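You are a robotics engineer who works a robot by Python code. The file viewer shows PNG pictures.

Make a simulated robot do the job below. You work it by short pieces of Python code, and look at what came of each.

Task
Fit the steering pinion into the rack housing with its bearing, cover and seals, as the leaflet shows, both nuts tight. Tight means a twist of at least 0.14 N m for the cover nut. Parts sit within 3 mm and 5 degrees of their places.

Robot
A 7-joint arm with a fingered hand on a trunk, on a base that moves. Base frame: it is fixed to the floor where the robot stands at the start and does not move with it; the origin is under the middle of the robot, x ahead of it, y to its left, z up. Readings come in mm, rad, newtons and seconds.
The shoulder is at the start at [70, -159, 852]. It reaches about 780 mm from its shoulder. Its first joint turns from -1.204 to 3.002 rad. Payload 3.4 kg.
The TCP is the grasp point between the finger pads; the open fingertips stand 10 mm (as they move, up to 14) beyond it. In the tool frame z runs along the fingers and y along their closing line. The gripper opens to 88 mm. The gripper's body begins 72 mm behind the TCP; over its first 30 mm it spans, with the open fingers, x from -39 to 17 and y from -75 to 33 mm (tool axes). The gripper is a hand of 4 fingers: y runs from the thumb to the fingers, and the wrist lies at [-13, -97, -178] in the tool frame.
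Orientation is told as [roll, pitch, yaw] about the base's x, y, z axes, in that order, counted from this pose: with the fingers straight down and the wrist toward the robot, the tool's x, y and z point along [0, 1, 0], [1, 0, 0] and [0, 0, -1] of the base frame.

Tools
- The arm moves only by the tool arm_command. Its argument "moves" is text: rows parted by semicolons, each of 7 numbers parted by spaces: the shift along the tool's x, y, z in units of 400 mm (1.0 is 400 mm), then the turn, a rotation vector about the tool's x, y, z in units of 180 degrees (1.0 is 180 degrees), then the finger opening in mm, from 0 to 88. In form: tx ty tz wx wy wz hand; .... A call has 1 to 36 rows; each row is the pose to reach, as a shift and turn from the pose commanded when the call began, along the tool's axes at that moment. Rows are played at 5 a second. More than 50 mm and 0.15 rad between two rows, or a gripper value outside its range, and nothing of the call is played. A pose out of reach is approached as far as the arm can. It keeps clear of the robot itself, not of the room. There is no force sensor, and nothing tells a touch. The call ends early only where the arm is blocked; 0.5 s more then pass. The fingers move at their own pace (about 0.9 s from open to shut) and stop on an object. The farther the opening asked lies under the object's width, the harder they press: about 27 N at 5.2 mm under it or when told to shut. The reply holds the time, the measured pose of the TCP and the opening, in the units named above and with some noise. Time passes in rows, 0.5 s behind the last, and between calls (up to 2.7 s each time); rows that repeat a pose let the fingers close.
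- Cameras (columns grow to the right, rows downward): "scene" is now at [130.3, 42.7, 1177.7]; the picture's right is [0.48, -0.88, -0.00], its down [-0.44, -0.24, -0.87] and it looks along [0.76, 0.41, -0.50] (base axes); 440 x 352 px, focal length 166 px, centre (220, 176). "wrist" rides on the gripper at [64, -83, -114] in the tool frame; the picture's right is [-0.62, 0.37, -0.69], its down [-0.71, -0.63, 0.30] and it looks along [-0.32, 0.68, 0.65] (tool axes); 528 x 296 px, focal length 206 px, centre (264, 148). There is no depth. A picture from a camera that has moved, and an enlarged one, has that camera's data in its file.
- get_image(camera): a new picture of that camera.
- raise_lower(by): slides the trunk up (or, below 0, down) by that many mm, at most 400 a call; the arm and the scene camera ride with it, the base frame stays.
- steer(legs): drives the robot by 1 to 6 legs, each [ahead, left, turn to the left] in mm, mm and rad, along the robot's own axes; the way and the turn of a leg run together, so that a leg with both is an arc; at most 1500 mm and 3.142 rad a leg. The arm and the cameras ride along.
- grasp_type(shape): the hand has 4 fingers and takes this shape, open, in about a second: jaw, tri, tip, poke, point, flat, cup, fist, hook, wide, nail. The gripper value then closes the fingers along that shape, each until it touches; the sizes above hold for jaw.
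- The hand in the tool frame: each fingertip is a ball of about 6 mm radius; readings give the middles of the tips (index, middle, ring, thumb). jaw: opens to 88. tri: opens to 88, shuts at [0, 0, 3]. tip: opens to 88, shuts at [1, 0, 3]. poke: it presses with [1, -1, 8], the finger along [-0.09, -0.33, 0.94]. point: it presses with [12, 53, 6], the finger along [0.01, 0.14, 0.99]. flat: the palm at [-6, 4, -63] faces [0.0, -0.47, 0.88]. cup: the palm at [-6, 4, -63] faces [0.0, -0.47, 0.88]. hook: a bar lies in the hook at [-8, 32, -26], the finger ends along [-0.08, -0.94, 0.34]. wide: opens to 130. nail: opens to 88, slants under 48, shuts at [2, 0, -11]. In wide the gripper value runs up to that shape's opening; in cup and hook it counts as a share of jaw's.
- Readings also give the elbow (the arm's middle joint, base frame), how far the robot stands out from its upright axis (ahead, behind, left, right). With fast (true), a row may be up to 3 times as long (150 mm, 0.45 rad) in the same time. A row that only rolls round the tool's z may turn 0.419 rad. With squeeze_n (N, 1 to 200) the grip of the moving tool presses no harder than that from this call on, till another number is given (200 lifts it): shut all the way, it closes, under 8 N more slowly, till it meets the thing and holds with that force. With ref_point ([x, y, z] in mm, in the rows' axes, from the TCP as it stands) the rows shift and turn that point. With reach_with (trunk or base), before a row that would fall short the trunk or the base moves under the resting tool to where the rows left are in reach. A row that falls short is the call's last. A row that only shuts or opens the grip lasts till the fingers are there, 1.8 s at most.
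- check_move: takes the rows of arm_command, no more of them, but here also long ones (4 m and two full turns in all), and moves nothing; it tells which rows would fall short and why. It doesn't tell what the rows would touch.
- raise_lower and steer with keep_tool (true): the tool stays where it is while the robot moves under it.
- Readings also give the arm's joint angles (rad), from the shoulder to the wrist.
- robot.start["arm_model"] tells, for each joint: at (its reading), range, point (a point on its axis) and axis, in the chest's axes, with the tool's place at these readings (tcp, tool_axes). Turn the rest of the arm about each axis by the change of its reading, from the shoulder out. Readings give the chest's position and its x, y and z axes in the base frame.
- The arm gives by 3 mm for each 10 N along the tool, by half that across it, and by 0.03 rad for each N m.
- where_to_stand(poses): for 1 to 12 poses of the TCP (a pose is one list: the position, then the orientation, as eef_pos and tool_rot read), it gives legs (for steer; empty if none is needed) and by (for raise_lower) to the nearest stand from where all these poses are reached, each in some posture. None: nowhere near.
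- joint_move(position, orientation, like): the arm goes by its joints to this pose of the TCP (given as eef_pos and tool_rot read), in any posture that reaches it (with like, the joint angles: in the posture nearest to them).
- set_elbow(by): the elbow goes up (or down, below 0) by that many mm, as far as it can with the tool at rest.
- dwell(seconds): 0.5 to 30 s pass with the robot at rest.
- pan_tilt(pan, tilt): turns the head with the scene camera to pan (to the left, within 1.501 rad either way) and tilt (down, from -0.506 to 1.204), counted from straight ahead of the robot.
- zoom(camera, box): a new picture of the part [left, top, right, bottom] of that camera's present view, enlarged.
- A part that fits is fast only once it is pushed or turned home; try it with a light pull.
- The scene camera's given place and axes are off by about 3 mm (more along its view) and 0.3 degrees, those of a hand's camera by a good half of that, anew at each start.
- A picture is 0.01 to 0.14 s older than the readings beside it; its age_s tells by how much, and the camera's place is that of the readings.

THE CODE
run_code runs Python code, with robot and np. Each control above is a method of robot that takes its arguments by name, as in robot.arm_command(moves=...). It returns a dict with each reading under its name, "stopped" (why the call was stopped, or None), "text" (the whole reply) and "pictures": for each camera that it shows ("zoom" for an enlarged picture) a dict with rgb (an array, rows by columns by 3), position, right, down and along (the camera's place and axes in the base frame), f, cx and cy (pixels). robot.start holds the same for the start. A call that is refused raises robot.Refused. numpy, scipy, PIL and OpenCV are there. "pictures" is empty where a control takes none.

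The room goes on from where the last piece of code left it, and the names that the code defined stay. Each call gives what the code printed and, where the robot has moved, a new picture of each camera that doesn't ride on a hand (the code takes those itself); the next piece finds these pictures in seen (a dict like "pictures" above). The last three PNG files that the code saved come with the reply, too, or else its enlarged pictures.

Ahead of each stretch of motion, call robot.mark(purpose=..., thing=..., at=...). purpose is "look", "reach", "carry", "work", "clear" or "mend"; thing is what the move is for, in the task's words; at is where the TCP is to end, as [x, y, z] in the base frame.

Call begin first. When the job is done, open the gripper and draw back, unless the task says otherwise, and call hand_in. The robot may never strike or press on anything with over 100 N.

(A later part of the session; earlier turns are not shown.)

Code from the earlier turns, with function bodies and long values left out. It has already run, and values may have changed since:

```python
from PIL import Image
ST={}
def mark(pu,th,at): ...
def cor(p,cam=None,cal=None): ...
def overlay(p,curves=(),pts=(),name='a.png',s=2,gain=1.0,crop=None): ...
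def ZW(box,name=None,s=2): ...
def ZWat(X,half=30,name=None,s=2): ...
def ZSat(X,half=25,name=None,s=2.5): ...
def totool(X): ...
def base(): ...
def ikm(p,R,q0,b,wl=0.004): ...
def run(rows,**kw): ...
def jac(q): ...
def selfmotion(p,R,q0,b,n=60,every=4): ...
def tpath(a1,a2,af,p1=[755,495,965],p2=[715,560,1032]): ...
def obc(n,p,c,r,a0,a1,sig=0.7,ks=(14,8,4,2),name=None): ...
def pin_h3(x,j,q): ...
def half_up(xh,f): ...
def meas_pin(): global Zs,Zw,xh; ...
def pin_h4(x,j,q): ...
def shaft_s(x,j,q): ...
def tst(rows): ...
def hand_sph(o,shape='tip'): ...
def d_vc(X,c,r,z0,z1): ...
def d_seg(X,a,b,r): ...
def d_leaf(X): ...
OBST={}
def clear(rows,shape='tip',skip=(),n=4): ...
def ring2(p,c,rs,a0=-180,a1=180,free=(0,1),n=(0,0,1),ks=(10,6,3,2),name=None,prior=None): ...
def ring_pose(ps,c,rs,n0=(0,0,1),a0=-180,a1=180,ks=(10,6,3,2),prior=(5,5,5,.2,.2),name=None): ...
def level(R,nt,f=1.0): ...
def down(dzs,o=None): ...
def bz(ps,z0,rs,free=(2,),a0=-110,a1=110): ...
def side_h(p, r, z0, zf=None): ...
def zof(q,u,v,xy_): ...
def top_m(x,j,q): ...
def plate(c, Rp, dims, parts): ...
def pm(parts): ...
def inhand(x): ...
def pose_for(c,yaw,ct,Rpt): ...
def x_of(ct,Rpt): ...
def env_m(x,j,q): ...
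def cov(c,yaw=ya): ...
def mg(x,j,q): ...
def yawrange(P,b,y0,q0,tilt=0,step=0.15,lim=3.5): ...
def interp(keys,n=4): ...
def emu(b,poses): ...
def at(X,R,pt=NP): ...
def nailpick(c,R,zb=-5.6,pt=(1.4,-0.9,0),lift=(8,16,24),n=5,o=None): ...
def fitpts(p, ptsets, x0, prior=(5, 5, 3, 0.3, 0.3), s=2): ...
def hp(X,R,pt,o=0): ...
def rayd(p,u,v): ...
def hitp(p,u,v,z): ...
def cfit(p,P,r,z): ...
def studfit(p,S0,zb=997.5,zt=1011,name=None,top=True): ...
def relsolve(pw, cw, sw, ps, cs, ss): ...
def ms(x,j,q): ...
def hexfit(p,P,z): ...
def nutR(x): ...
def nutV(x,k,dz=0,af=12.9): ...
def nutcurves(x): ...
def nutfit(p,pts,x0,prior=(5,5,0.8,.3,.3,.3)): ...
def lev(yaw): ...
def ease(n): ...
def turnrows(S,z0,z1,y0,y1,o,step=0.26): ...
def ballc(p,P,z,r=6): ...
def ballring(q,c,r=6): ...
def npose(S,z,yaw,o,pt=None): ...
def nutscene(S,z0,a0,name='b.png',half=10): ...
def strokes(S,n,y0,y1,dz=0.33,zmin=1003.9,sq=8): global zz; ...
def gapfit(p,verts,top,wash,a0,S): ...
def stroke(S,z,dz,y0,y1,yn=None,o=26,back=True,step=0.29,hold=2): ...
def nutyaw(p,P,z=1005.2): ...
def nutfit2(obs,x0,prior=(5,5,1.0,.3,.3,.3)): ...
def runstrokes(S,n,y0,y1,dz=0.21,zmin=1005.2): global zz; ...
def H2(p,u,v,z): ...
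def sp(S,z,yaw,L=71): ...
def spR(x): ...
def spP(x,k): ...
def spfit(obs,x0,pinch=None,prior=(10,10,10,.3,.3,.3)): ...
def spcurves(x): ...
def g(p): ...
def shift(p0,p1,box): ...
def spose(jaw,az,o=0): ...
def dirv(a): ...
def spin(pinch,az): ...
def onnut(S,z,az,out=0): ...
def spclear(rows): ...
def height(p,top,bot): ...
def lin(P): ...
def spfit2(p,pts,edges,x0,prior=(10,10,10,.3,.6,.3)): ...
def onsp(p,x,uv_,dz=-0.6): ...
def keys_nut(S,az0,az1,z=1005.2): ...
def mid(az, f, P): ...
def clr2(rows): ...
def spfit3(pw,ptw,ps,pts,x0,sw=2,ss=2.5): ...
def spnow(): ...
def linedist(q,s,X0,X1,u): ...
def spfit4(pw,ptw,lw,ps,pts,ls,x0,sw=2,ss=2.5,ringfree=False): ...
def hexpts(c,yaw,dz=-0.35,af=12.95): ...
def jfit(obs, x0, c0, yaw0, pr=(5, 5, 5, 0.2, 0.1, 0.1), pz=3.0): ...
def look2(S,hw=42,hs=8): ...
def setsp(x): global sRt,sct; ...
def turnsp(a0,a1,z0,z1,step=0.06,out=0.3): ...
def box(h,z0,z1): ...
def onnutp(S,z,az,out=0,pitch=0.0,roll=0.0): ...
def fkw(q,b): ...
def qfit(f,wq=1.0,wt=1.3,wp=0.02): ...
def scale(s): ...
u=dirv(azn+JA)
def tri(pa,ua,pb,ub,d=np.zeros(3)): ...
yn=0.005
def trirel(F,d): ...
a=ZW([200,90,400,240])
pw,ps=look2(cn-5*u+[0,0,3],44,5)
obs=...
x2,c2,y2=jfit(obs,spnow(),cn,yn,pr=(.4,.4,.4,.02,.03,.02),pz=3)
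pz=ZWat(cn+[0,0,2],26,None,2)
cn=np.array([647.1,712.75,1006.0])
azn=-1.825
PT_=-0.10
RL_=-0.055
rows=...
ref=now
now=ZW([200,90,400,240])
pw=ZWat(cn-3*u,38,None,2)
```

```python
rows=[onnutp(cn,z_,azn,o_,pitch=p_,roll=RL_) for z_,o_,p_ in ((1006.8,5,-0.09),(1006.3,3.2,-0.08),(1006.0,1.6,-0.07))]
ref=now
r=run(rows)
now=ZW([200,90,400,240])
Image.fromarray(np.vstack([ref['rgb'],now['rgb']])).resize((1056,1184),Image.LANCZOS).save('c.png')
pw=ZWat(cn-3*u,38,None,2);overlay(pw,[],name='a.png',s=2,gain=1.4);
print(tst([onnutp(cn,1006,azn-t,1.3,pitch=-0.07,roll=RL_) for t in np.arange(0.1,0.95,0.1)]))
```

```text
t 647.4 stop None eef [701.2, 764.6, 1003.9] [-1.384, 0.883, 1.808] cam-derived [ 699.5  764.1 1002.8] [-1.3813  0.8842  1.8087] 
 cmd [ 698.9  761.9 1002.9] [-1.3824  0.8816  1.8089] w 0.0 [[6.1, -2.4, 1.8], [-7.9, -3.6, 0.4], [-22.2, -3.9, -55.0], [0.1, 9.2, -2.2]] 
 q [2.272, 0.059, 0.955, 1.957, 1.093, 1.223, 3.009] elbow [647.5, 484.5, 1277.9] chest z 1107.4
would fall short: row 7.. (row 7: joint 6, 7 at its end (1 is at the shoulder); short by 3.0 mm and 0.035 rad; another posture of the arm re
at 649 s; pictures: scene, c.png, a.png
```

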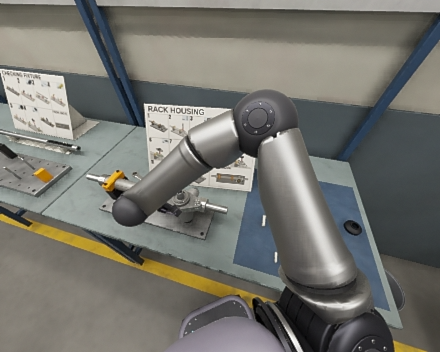

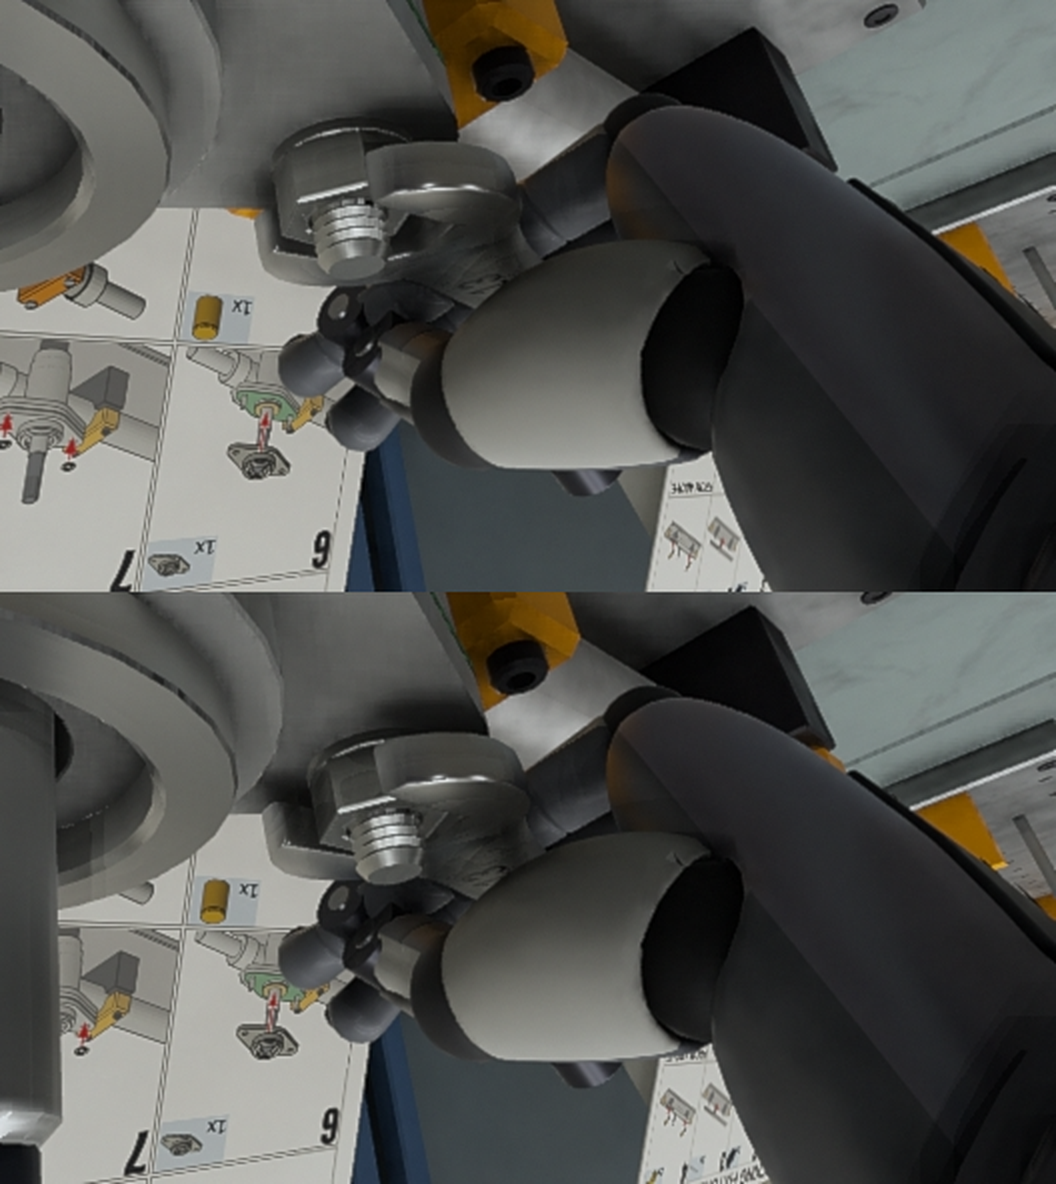

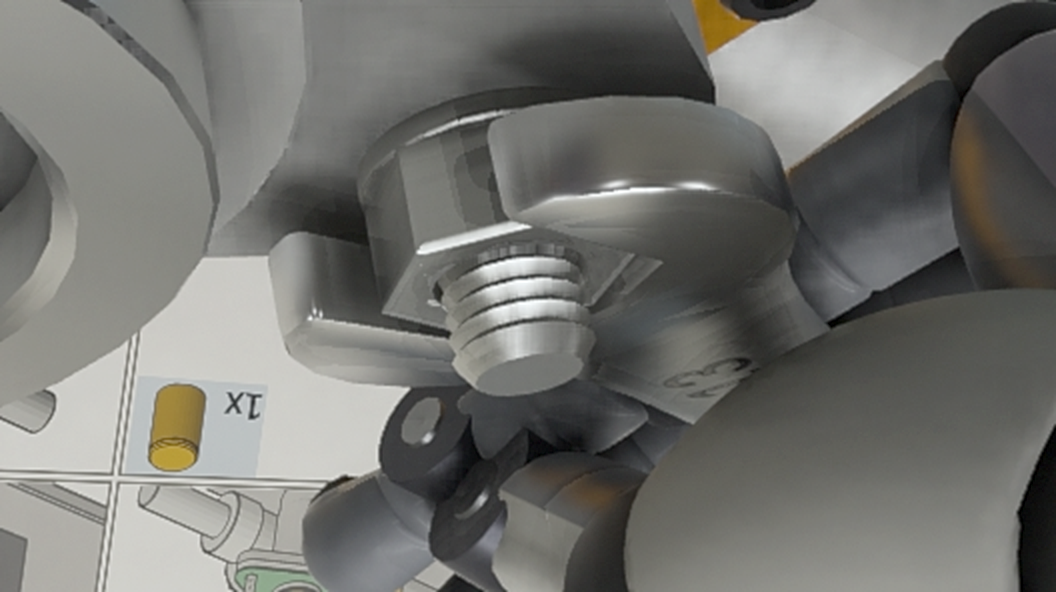

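```python
q0=np.array(ST['r']['joint angles']);b0=base();q=q0.copy()
def armclr(P):
    X=P[3]+(P[5]-P[3])*np.linspace(0,1,30)[:,None]
    return round(float(OBST['shaft'](X).min()),0),round(float(OBST['leaflet'](np.vstack([X,P[1]+(P[3]-P[1])*np.linspace(0,1,10)[:,None]])).min()),0)
for t in np.arange(0,0.75,0.1):
    p_,R_,_=onnutp(cn,1006,azn-t,1.3,pitch=-0.08,roll=-0.07)
    q,e1,e2,P=ikm(p_,R_,q,b0,wl=0.0005);print(round(t,1),q.round(2),round(e1,1),P[3].round(),P[5].round(),armclr(P),clr2([(p_,R_,0)])[0][:2])
```

```text
0.0 [2.27 0.08 0.96 1.97 1.1  1.22 3.  ] 0.0 [ 652.  482. 1275.] [ 539.  696. 1109.] (92.0, 347.0) [(9.4, 'clamp', 'iprox', 0), (17.3, 'studs', 'thenar', 0)]
0.1 [2.2  0.09 1.01 1.92 1.12 1.33 3.  ] 0.0 [ 659.  488. 1262.] [ 538.  707. 1109.] (89.0, 346.0) [(9.1, 'clamp', 'iprox', 0), (17.3, 'studs', 'thenar', 0)]
0.2 [2.13 0.1  1.07 1.87 1.12 1.46 3.  ] 0.0 [ 668.  493. 1245.] [ 538.  718. 1109.] (83.0, 341.0) [(9.2, 'clamp', 'iprox', 0), (17.3, 'studs', 'thenar', 0)]
0.3 [2.05 0.11 1.13 1.82 1.11 1.59 3.  ] 0.0 [ 677.  497. 1225.] [ 539.  729. 1109.] (76.0, 323.0) [(8.3, 'clamp', 'iprox', 0), (17.4, 'studs', 'thenar', 0)]
0.4 [1.96 0.12 1.21 1.77 1.08 1.72 3.  ] 0.0 [ 685.  502. 1204.] [ 541.  739. 1109.] (67.0, 305.0) [(8.2, 'clamp', 'iprox', 0), (17.4, 'studs', 'thenar', 0)]
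0.5 [1.86 0.12 1.29 1.71 1.04 1.84 3.  ] 0.0 [ 691.  506. 1182.] [ 544.  750. 1109.] (57.0, 288.0) [(8.3, 'clamp', 'iprox', 0), (17.5, 'studs', 'thenar', 0)]
0.6 [1.78 0.12 1.37 1.66 0.98 1.96 3.  ] 0.0 [ 694.  510. 1160.] [ 549.  760. 1109.] (46.0, 274.0) [(8.4, 'clamp', 'iprox', 0), (17.6, 'studs', 'thenar', 0)]
0.7 [1.76 0.11 1.39 1.6  1.01 2.01 3.  ] 1.7 [ 693.  513. 1155.] [ 556.  769. 1111.] (42.0, 272.0) [(8.7, 'clamp', 'iprox', 0), (17.8, 'studs', 'thenar', 0)]
at 649 s; pictures: none, as the robot has not moved
```

```python
def turnL(a0,a1,z0,z1,step=0.05,out=1.3,pitch=-0.075,roll=-0.06):
    n=max(1,int(np.ceil(abs(a1-a0)/step)));f=np.linspace(0,1,n+1)[1:]
    return [onnutp(cn,z0+(z1-z0)*k,a0+(a1-a0)*k,out,pitch=pitch,roll=roll) for k in f]
az=azn;zj=1006.0
rows=turnL(az,az-0.25,zj,zj-0.5);az-=0.25;zj-=0.5
mark('work','left nut',rows[-1][0])
ref=now
r=run(rows)
now=ZW([200,90,400,240])
Image.fromarray(np.vstack([ref['rgb'],now['rgb']])).resize((1056,1184),Image.LANCZOS).save('c.png')
pw=ZWat(cn-3*u,38,None,2);overlay(pw,[],name='a.png',s=2,gain=1.4);
ps=ZSat(cn,14,'b.png',2.5)
```

```text
t 650.2 stop None eef [708.3, 749.0, 1001.9] [-1.376, 0.886, 1.566] cam-derived [ 709.   748.6 1001.7] [-1.3801  0.8878  1.5648] 
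 cmd [ 709.4  747.2 1001.9] [-1.3718  0.8837  1.5668] w 0.0 [[6.1, -2.4, 1.8], [-7.9, -3.6, 0.4], [-22.2, -3.9, -55.0], [0.1, 9.2, -2.2]] 
 q [2.115, 0.072, 1.075, 1.838, 1.136, 1.504, 3.011] elbow [667.9, 498.5, 1240.9] chest z 1106.8
at 652 s; pictures: scene, c.png, a.png, b.png
```

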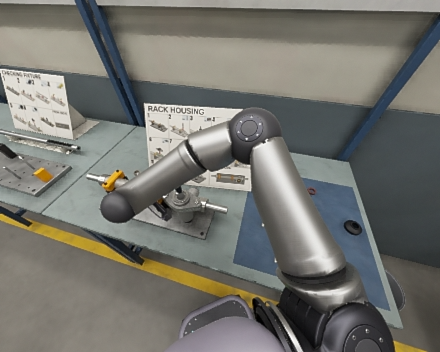

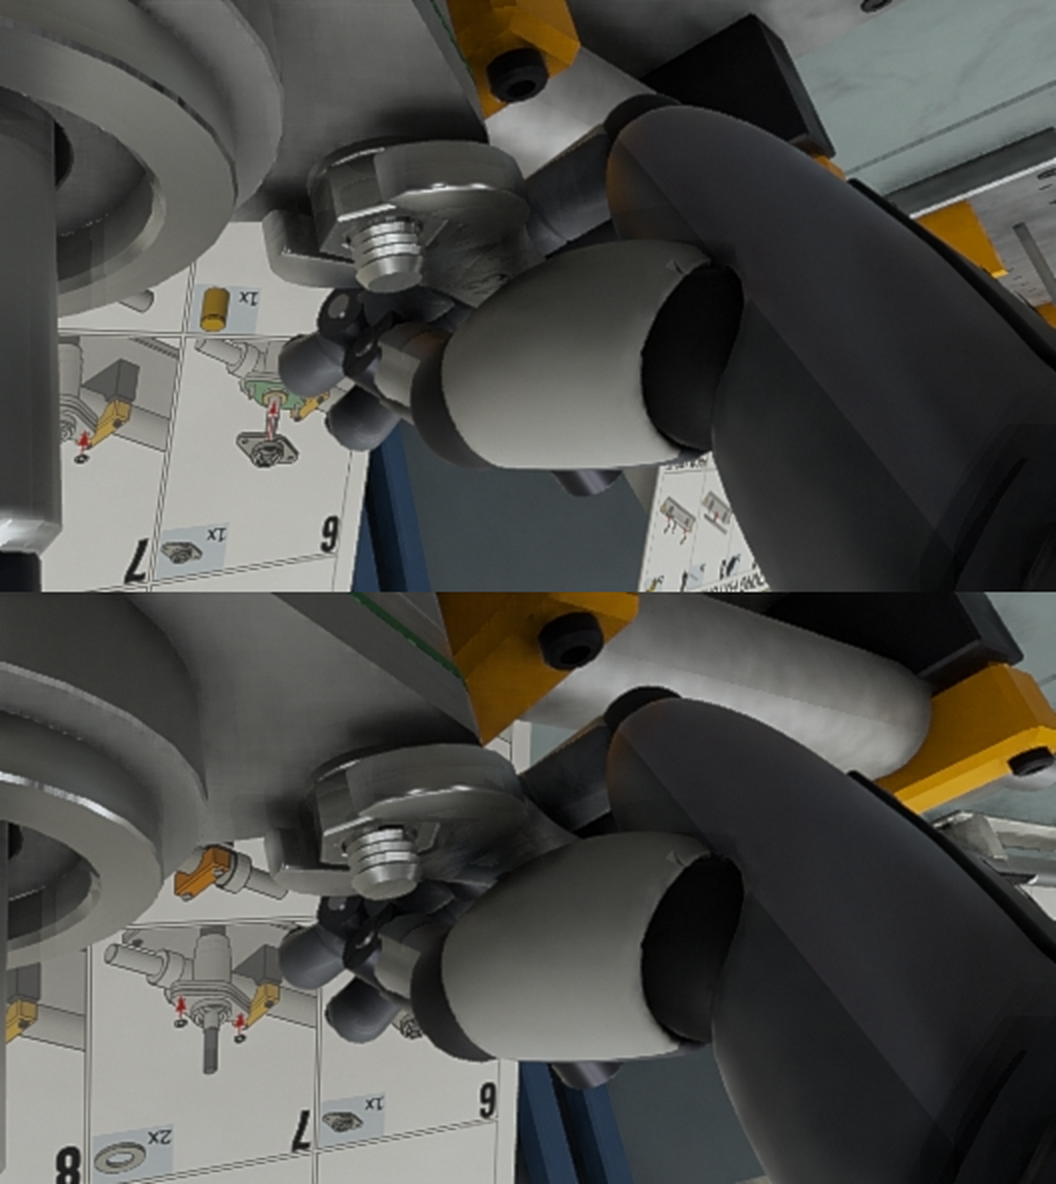

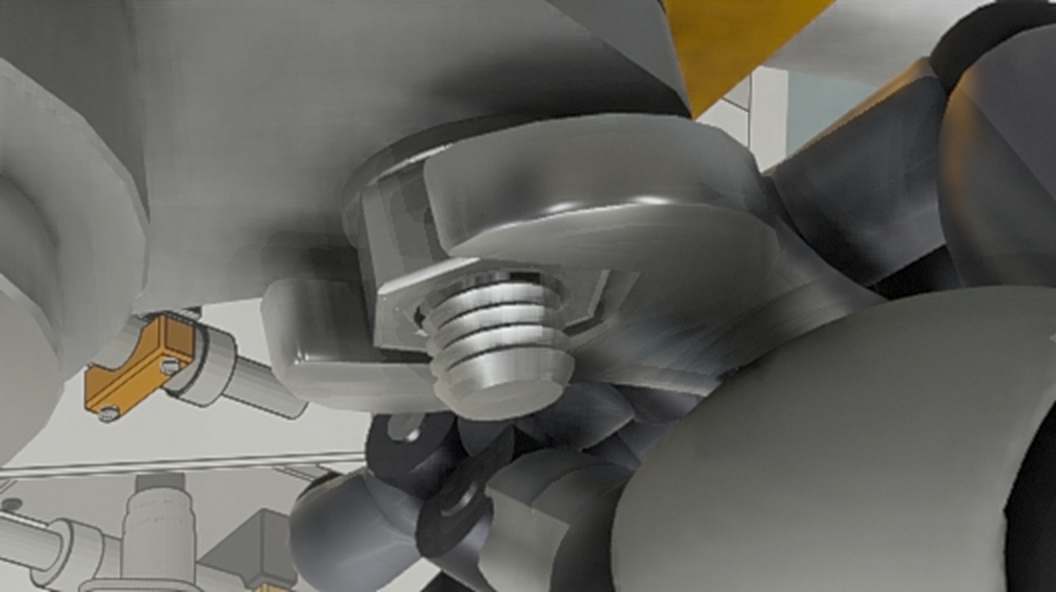

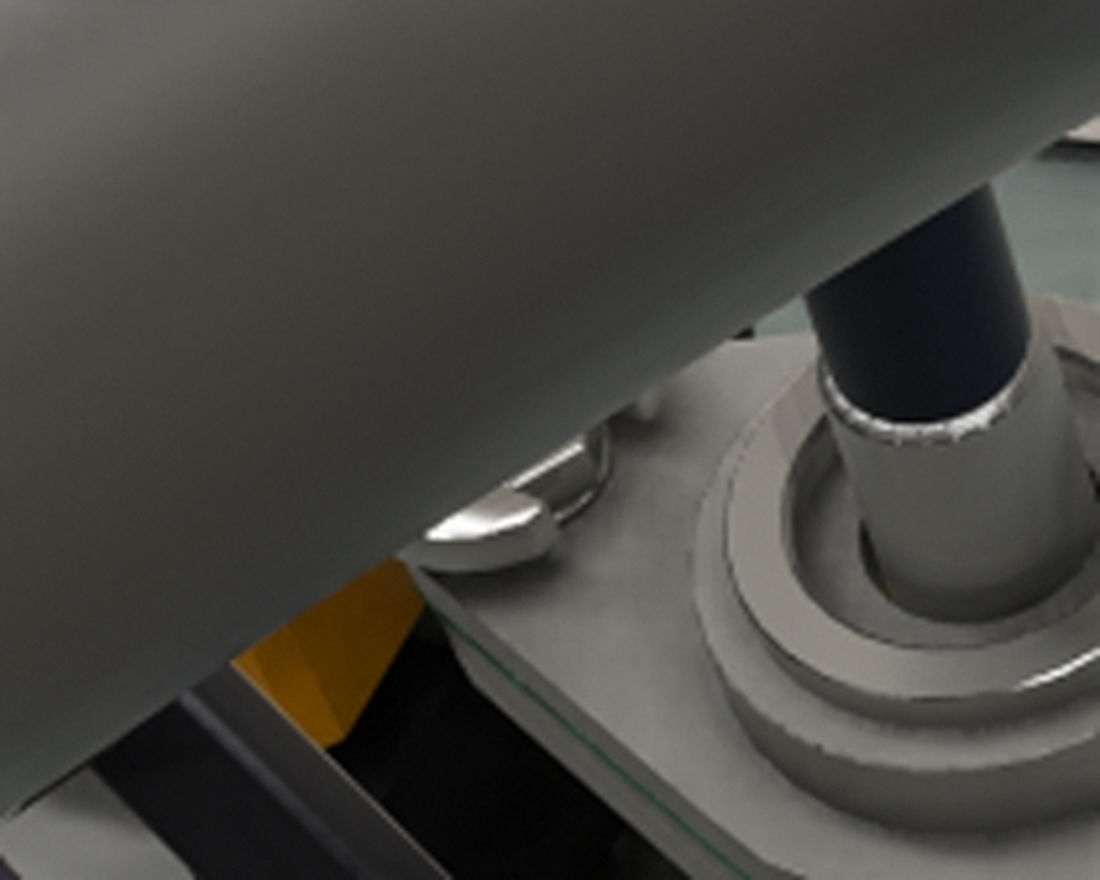

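```python
obs=[(pw,dict(D=(449,256),C=(640,271),A=(297,361),Db=(427,163),Ab=(275,280)),[(378,288),(374,347),(611,268),(591,320)],(511,401),[])]
print(spnow().round(3))
x0=spnow();x0[3]+=0.15
x2,c2,y2=jfit(obs,x0,cn,yn,pr=(1.5,1.5,1.5,.2,.15,.15),pz=1)
print(totool(x2[:3]),ST['R'].T@spR(x2))
for t in (30,40,50,60,70,80,90): print(t,totool(x2[:3]-t*spR(x2)[:,0]).round())
overlay(pw,spcurves(x2)+[hexpts(c2,y2)],name='a.png',s=2,gain=1.4);
pz=ZW([255,120,345,175],None,2);overlay(pz,[],name='b.png',s=2,gain=1.7);
```

```text
[ 647.407  714.013 1005.5     -2.075   -0.06    -0.075]
spanner [ 649.977  716.719 1005.746   -1.877   -0.023   -0.082] nut [ 648.07  713.65 1006.71] yaw -0.052 d [0. 0. 0.] max res 2.1
  nut from jaw centre: ahead 3.14 left -1.78, jaw top -0.97 above nut top; jaw angle off flats 0.011
[ 32.59556737 -22.45981999 -53.88112565] [[ 0.72843966  0.05281395 -0.68307126]
 [-0.66718378 -0.17189686 -0.72478774]
 [-0.15569671  0.9836982  -0.08997988]]
30 [ 11.  -2. -49.]
40 [  3.   4. -48.]
50 [ -4.  11. -46.]
60 [-11.  18. -45.]
70 [-18.  24. -43.]
80 [-26.  31. -41.]
90 [-33.  38. -40.]
at 654 s; pictures: a.png, b.png
```

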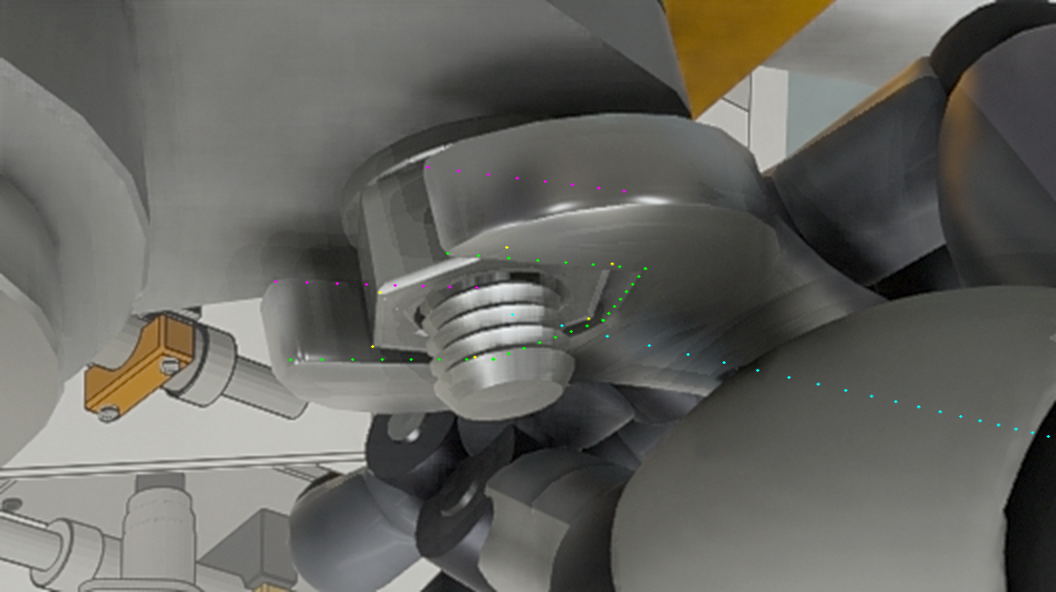

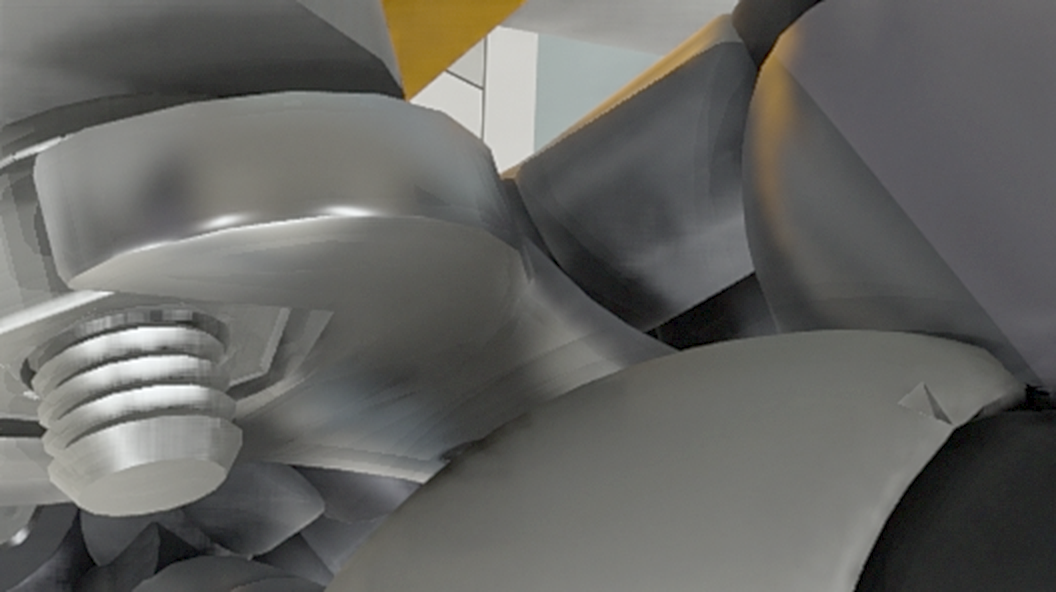

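```python
azs=-1.877
def pushL(da,dy,dz=0,n=4):
    global az,zj,DY
    out=[]
    for k in np.linspace(0,1,n+1)[1:]:
        p_,R_,o=onnutp(cn,zj+dz*k,az+da*k,1.3,pitch=-0.075,roll=-0.06)
        out.append((p_+(DY+dy*k)*dirv(azs+np.pi/2),R_,0))
    az+=da;zj+=dz;DY+=dy
    return out
DY=0.
def lag():
    m=(np.array(ST['r']['eef_pos'])+ST['m'])/2;e=ST['p']-m
    print('lag along push %.1f, along handle %.1f, z %.1f'%(e@dirv(azs+np.pi/2),e@dirv(azs),e[2]))
lag()
rows=pushL(-0.10,3.5,-0.3)
print(clr2(rows)[0],tst(rows))
ref=now
r=run(rows);lag()
now=ZW([200,90,400,240])
Image.fromarray(np.vstack([ref['rgb'],now['rgb']])).resize((1056,1184),Image.LANCZOS).save('c.png')
pw=ZWat(cn-3*u,38,None,2);overlay(pw,[],name='a.png',s=2,gain=1.4);
ps=ZSat(cn,14,'b.png',2.5)
```

```text
lag along push 1.2, along handle 1.3, z 0.1
[(7.4, 'clamp', 'iprox', 3), (16.8, 'studs', 'thenar', 1), (21.1, 'rack', 'iprox', 3)] every row is in reach
t 656.9 stop None eef [716.6, 743.2, 1001.0] [-1.378, 0.884, 1.466] cam-derived [ 715.7  741.8 1000.6] [-1.3785  0.8855  1.4654] 
 cmd [ 715.8  739.7 1001.6] [-1.3718  0.8837  1.4668] w 0.0 [[6.1, -2.4, 1.8], [-7.9, -3.6, 0.4], [-22.1, -4.0, -55.4], [0.1, 9.2, -2.2]] 
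 q [2.049, 0.082, 1.119, 1.782, 1.131, 1.606, 3.016] elbow [674.4, 502.3, 1222.5] chest z 1106.4
lag along push 0.5, along handle 2.7, z 0.8
at 658 s; pictures: scene, c.png, a.png, b.png
```

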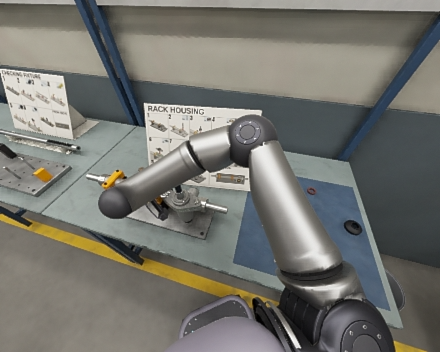

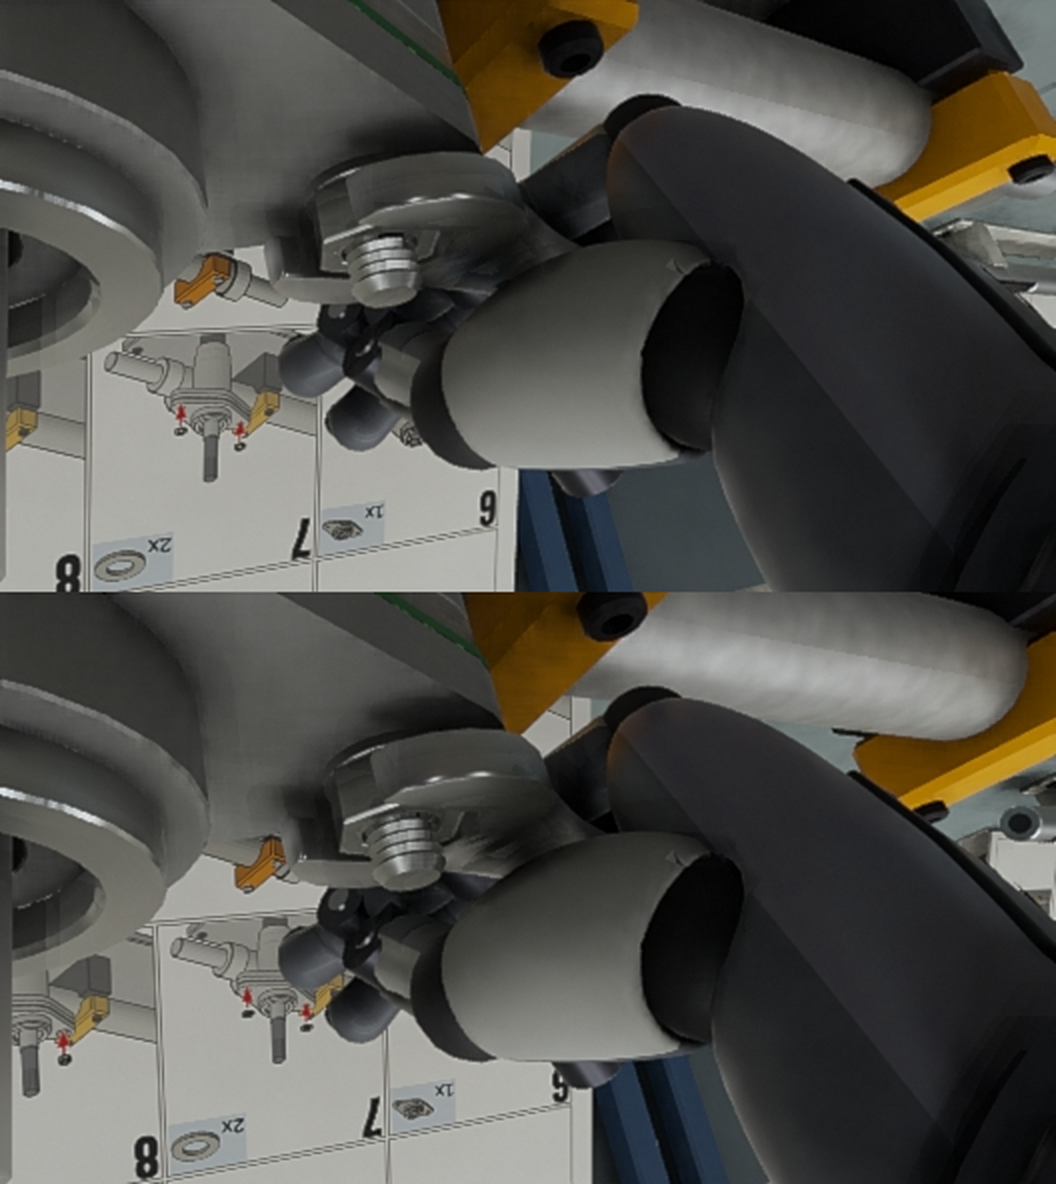

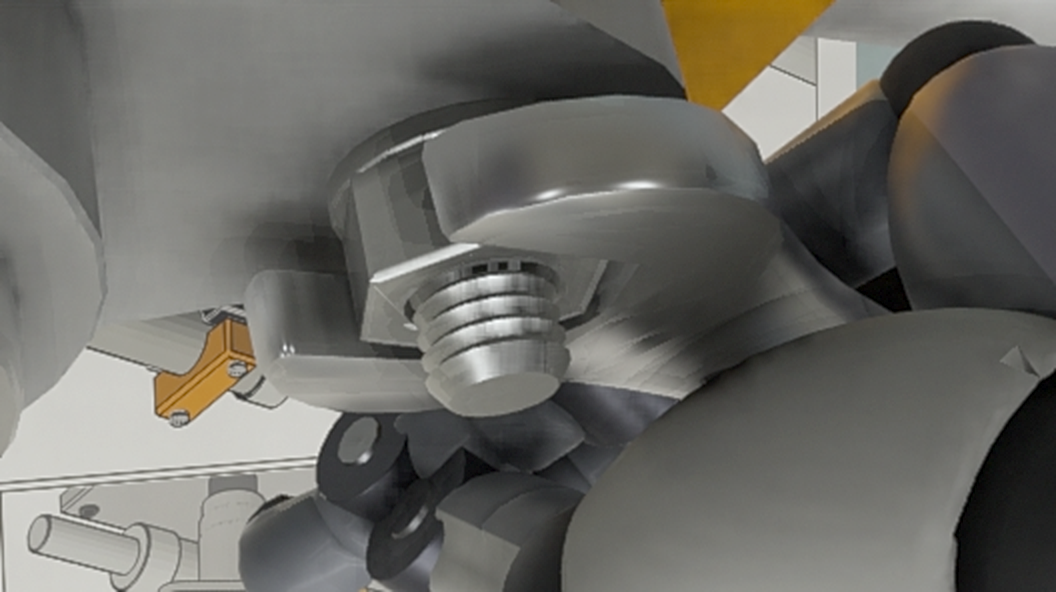

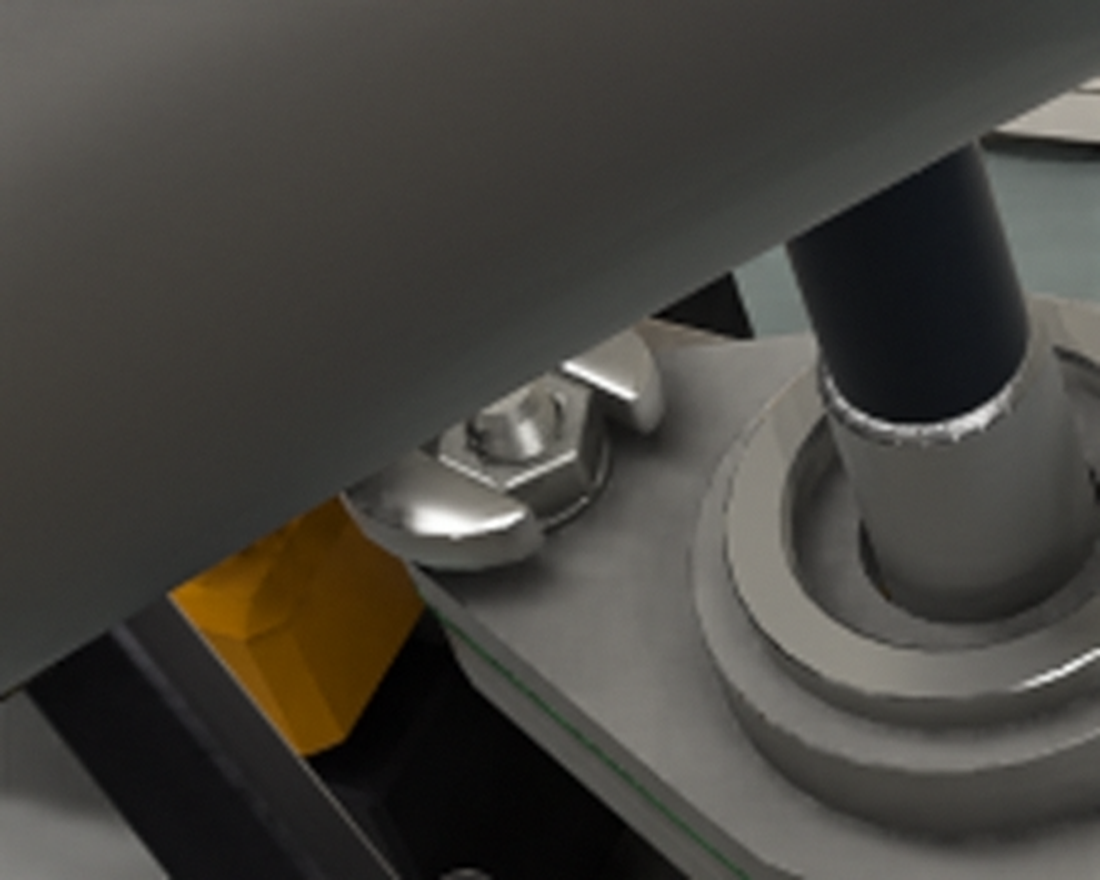

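```python
obs=[(pw,dict(D=(448,240),C=(638,264),A=(279,352),Db=(423,146)),[(370,280),(360,341),(607,259),(586,312)],(506,395),[]),
     (ps,dict(A=(640,399),D=(526,506)),[(438,457),(580,456),(588,381)],None,[])]
x0=x2.copy();x0[3]-=0.1
x2,c2,y2=jfit(obs,x0,c2,y2-0.1,pr=(1.5,1.5,1.5,.2,.15,.15),pz=1)
print(totool(x2[:3]),ST['R'].T@spR(x2))
for t in (30,50,60,70,80): print(t,totool(x2[:3]-t*spR(x2)[:,0]).round())
q=np.array(ST['r']['joint angles']);print(armclr(fkw(q,base())[2]))
```

```text
spanner [ 648.411  715.341 1006.03    -2.009   -0.012   -0.109] nut [ 647.03  712.44 1006.73] yaw -0.301 d [ 1.3  3.4 -1.9] max res 20.1
  nut from jaw centre: ahead 3.10 left -0.87, jaw top -0.70 above nut top; jaw angle off flats 0.128
[ 33.6993888  -23.26900996 -59.01884034] [[ 0.70841476  0.07035983 -0.70228059]
 [-0.67978233 -0.19963463 -0.70572091]
 [-0.18985393  0.97734104 -0.09359475]]
30 [ 12.  -3. -53.]
50 [ -2.  11. -50.]
60 [ -9.  18. -48.]
70 [-16.  24. -46.]
80 [-23.  31. -44.]
(75.0, 326.0)
at 658 s; pictures: none, as the robot has not moved
```

```python
x2,c2,y2=jfit(obs[:1],x0,np.array([648.07,713.65,1006.5]),-0.15,pr=(1.5,1.5,1.5,.2,.15,.15),pz=1)
overlay(pw,spcurves(x2)+[hexpts(c2,y2)],name='a.png',s=2,gain=1.4);
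ps=ZSat(cn+[0,3,0],5)
overlay(ps,[hexpts(np.array([648.3,717.4,1004.9]),y2)],name='b.png',s=2.5,gain=1.2);
```

```text
spanner [ 650.58   716.372 1005.113   -1.996   -0.016   -0.064] nut [ 647.53  713.01 1006.45] yaw -0.145 d [0. 0. 0.] max res 2.3
  nut from jaw centre: ahead 3.81 left -2.48, jaw top -1.33 above nut top; jaw angle off flats -0.014
at 660 s; pictures: a.png, b.png
```

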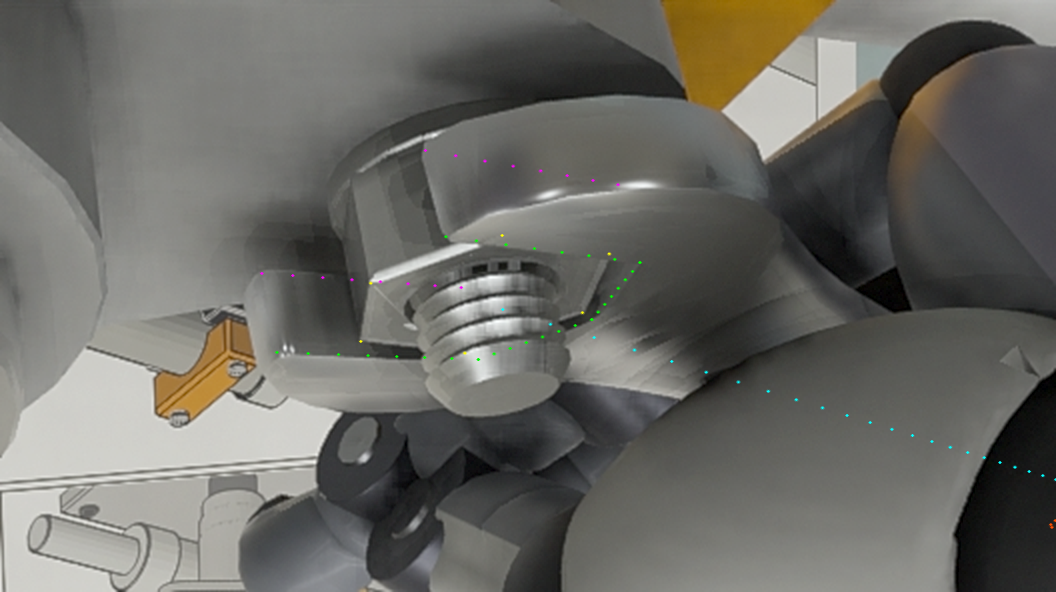

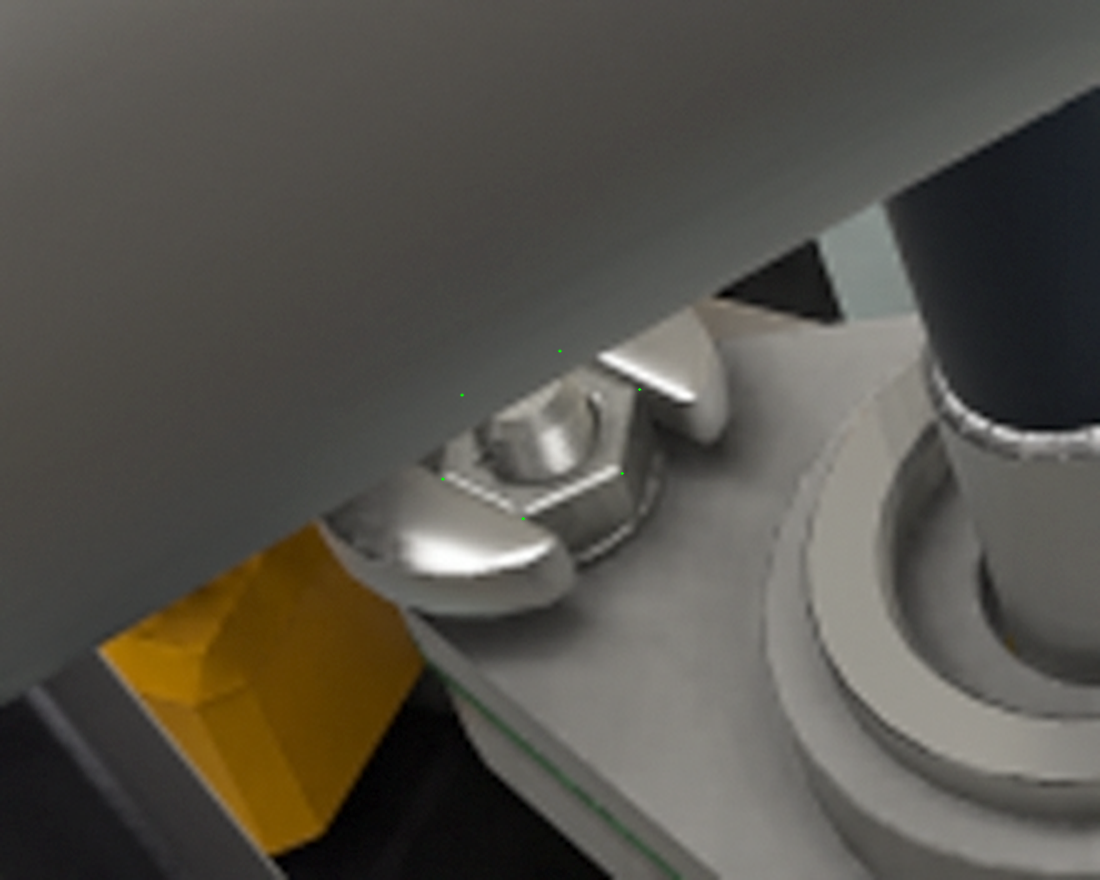

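```python
azs=-2.0
rows=pushL(-0.12,2.5,0.0)
print(clr2(rows)[0],tst(rows));lag()
ref=now
mark('work','left nut',rows[-1][0])
r=run(rows);lag()
now=ZW([200,90,400,240])
Image.fromarray(np.vstack([ref['rgb'],now['rgb']])).resize((1056,1184),Image.LANCZOS).save('c.png')
pw=ZWat(cn-3*u,38,None,2);overlay(pw,[],name='a.png',s=2,gain=1.4);
ps=ZSat(cn+[0,3,0],5,'b.png',2.5)
q=np.array(ST['r']['joint angles']);print(armclr(fkw(q,base())[2]))
```

```text
[(7.6, 'clamp', 'iprox', 0), (16.8, 'studs', 'thenar', 0), (20.8, 'rack', 'iprox', 3)] every row is in reach
lag along push 0.8, along handle 2.6, z 0.8
t 663.4 stop None eef [720.3, 732.8, 1001.2] [-1.376, 0.887, 1.346] cam-derived [ 720.   731.7 1001. ] [-1.3757  0.8895  1.3447] 
 cmd [ 720.8  730.3 1001.6] [-1.3718  0.8837  1.3468] w 0.0 [[6.1, -2.4, 1.8], [-7.9, -3.6, 0.4], [-22.1, -4.0, -55.4], [0.1, 9.2, -2.2]] 
 q [1.939, 0.103, 1.208, 1.724, 1.089, 1.761, 3.016] elbow [684.2, 506.8, 1200.1] chest z 1106.0
lag along push 1.4, along handle 1.5, z 0.5
(62.0, 302.0)
at 665 s; pictures: scene, c.png, a.png, b.png
```

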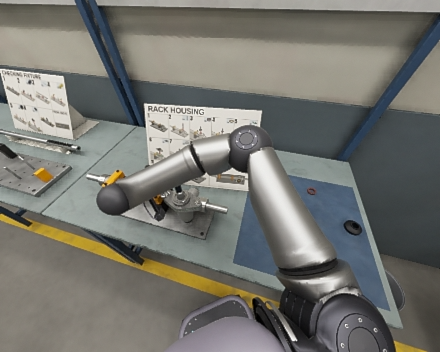

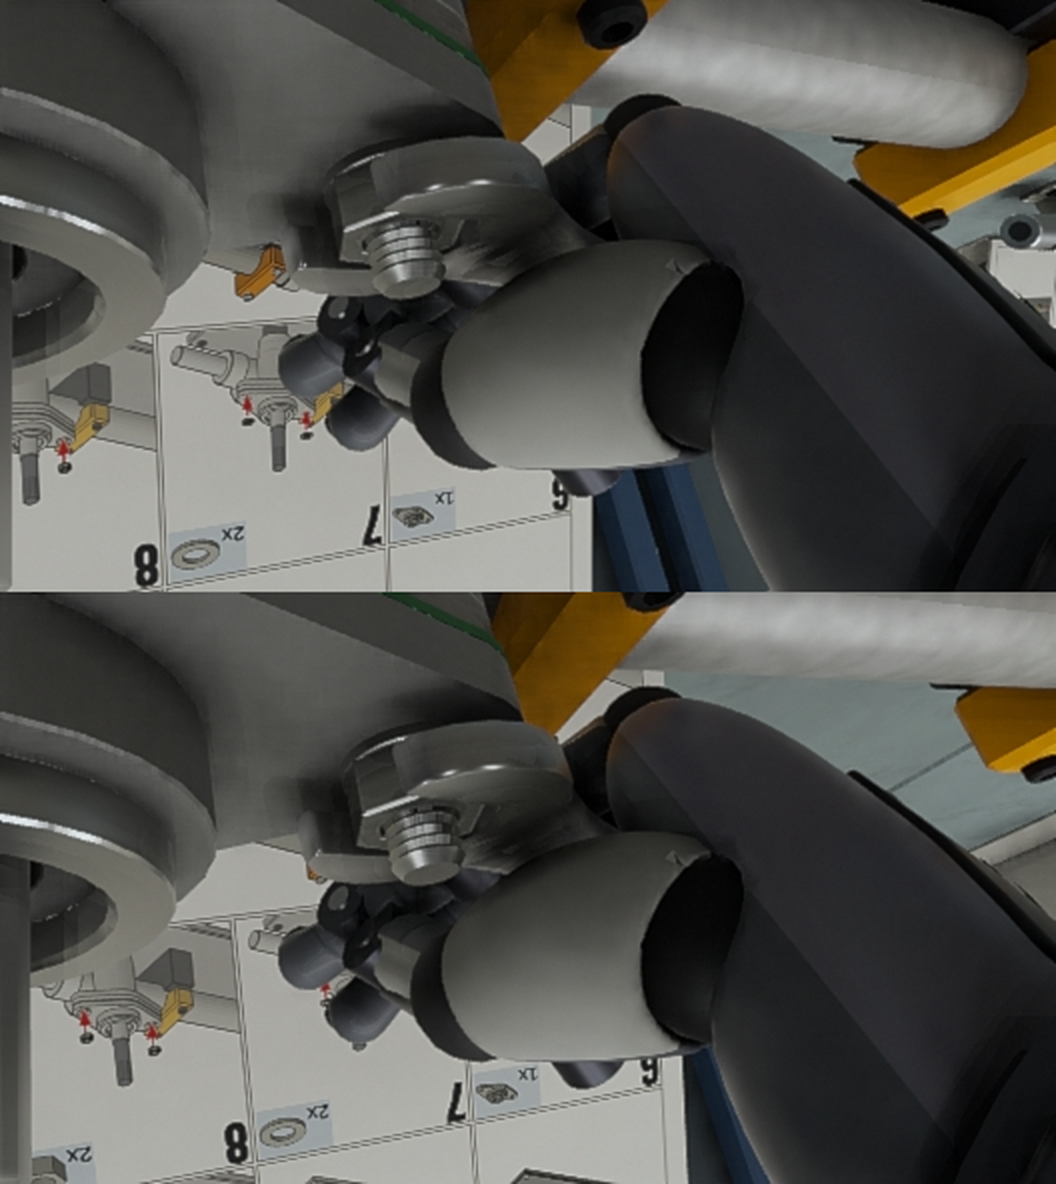

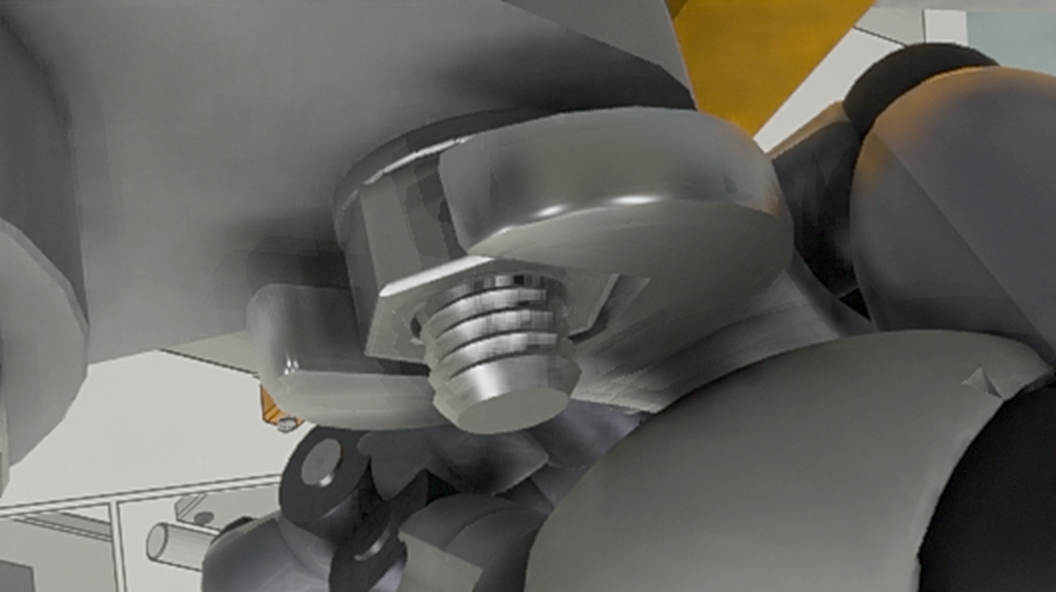

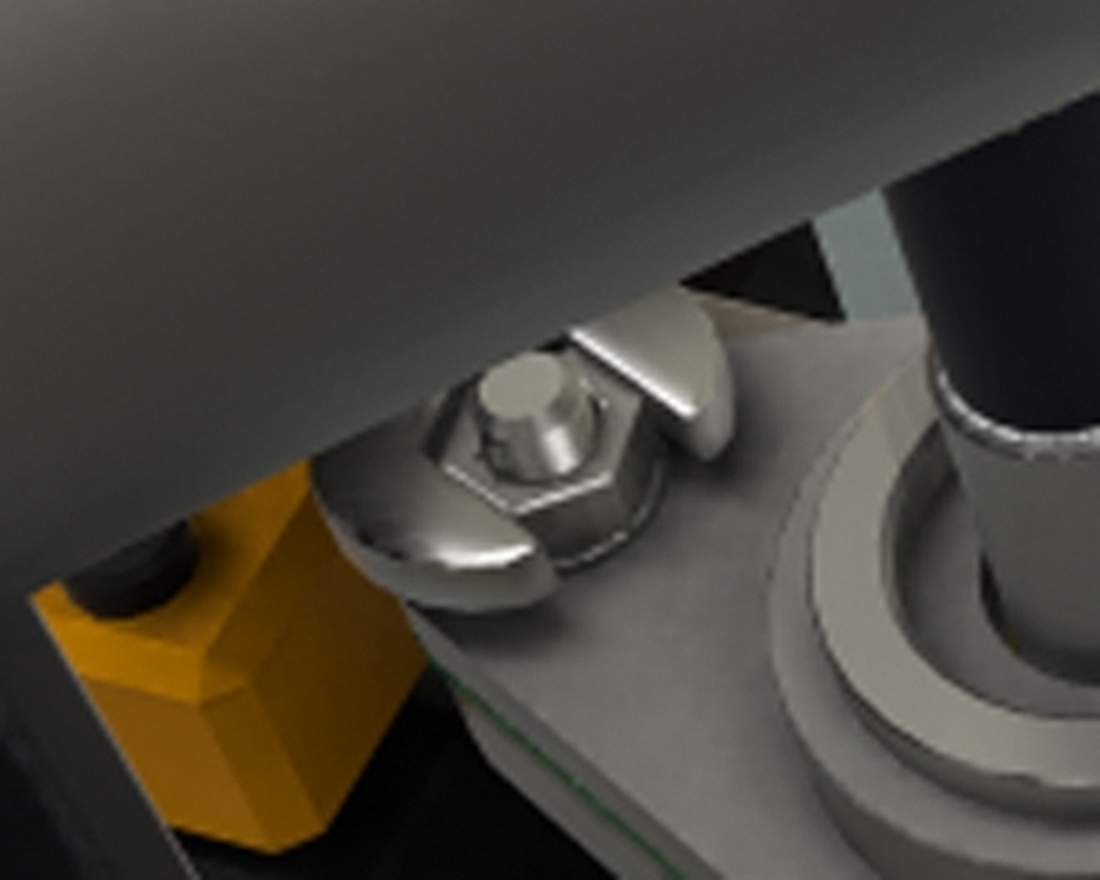

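```python
obs=[(pw,dict(D=(467,251),C=(651,278),A=(282,374),Db=(439,154)),[(379,293),(365,356),(619,275),(593,328)],(514,411),[]),
     (ps,dict(A=(694,418),D=(532,545)),[(438,464),(517,517),(616,480),(641,395)],(520,385),[])]
x0=x2.copy();x0[3]-=0.12
x2,c2,y2=jfit(obs,x0,np.array([647.5,713.0,1006.3]),y2-0.12,pr=(3,3,3,.2,.15,.15),pz=1)
_=jfit(obs[:1],x0,np.array([647.5,713.0,1006.5]),y2,pr=(1.5,1.5,1.5,.2,.15,.15),pz=1)
print(totool(x2[:3]),ST['R'].T@spR(x2))
for t in (20,30,50,60,70,80): print(t,totool(x2[:3]-t*spR(x2)[:,0]).round())
p2=ZSat([640,680,1090],30,'a.png',2.5)
```

```text
spanner [ 648.975  715.507 1006.853   -2.147    0.004   -0.089] nut [ 648.58  713.98 1006.67] yaw -0.256 d [-0.5  3.4 -1.2] max res 3.3
  nut from jaw centre: ahead 1.57 left 0.09, jaw top 0.19 above nut top; jaw angle off flats -0.055
spanner [ 650.483  716.203 1006.239   -2.147    0.015   -0.063] nut [ 647.74  713.58 1007.09] yaw -0.275 d [0. 0. 0.] max res 2.9
  nut from jaw centre: ahead 3.34 left -1.81, jaw top -0.85 above nut top; jaw angle off flats -0.035
[ 32.94492467 -23.32812851 -61.48080823] [[ 0.72098103  0.07337837 -0.68905876]
 [-0.66184532 -0.22167979 -0.71611371]
 [-0.20529765  0.97235471 -0.11126179]]
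20 [ 19. -10. -57.]
30 [ 11.  -3. -55.]
50 [ -3.  10. -51.]
60 [-10.  16. -49.]
70 [-18.  23. -47.]
80 [-25.  30. -45.]
at 667 s; pictures: a.png
```

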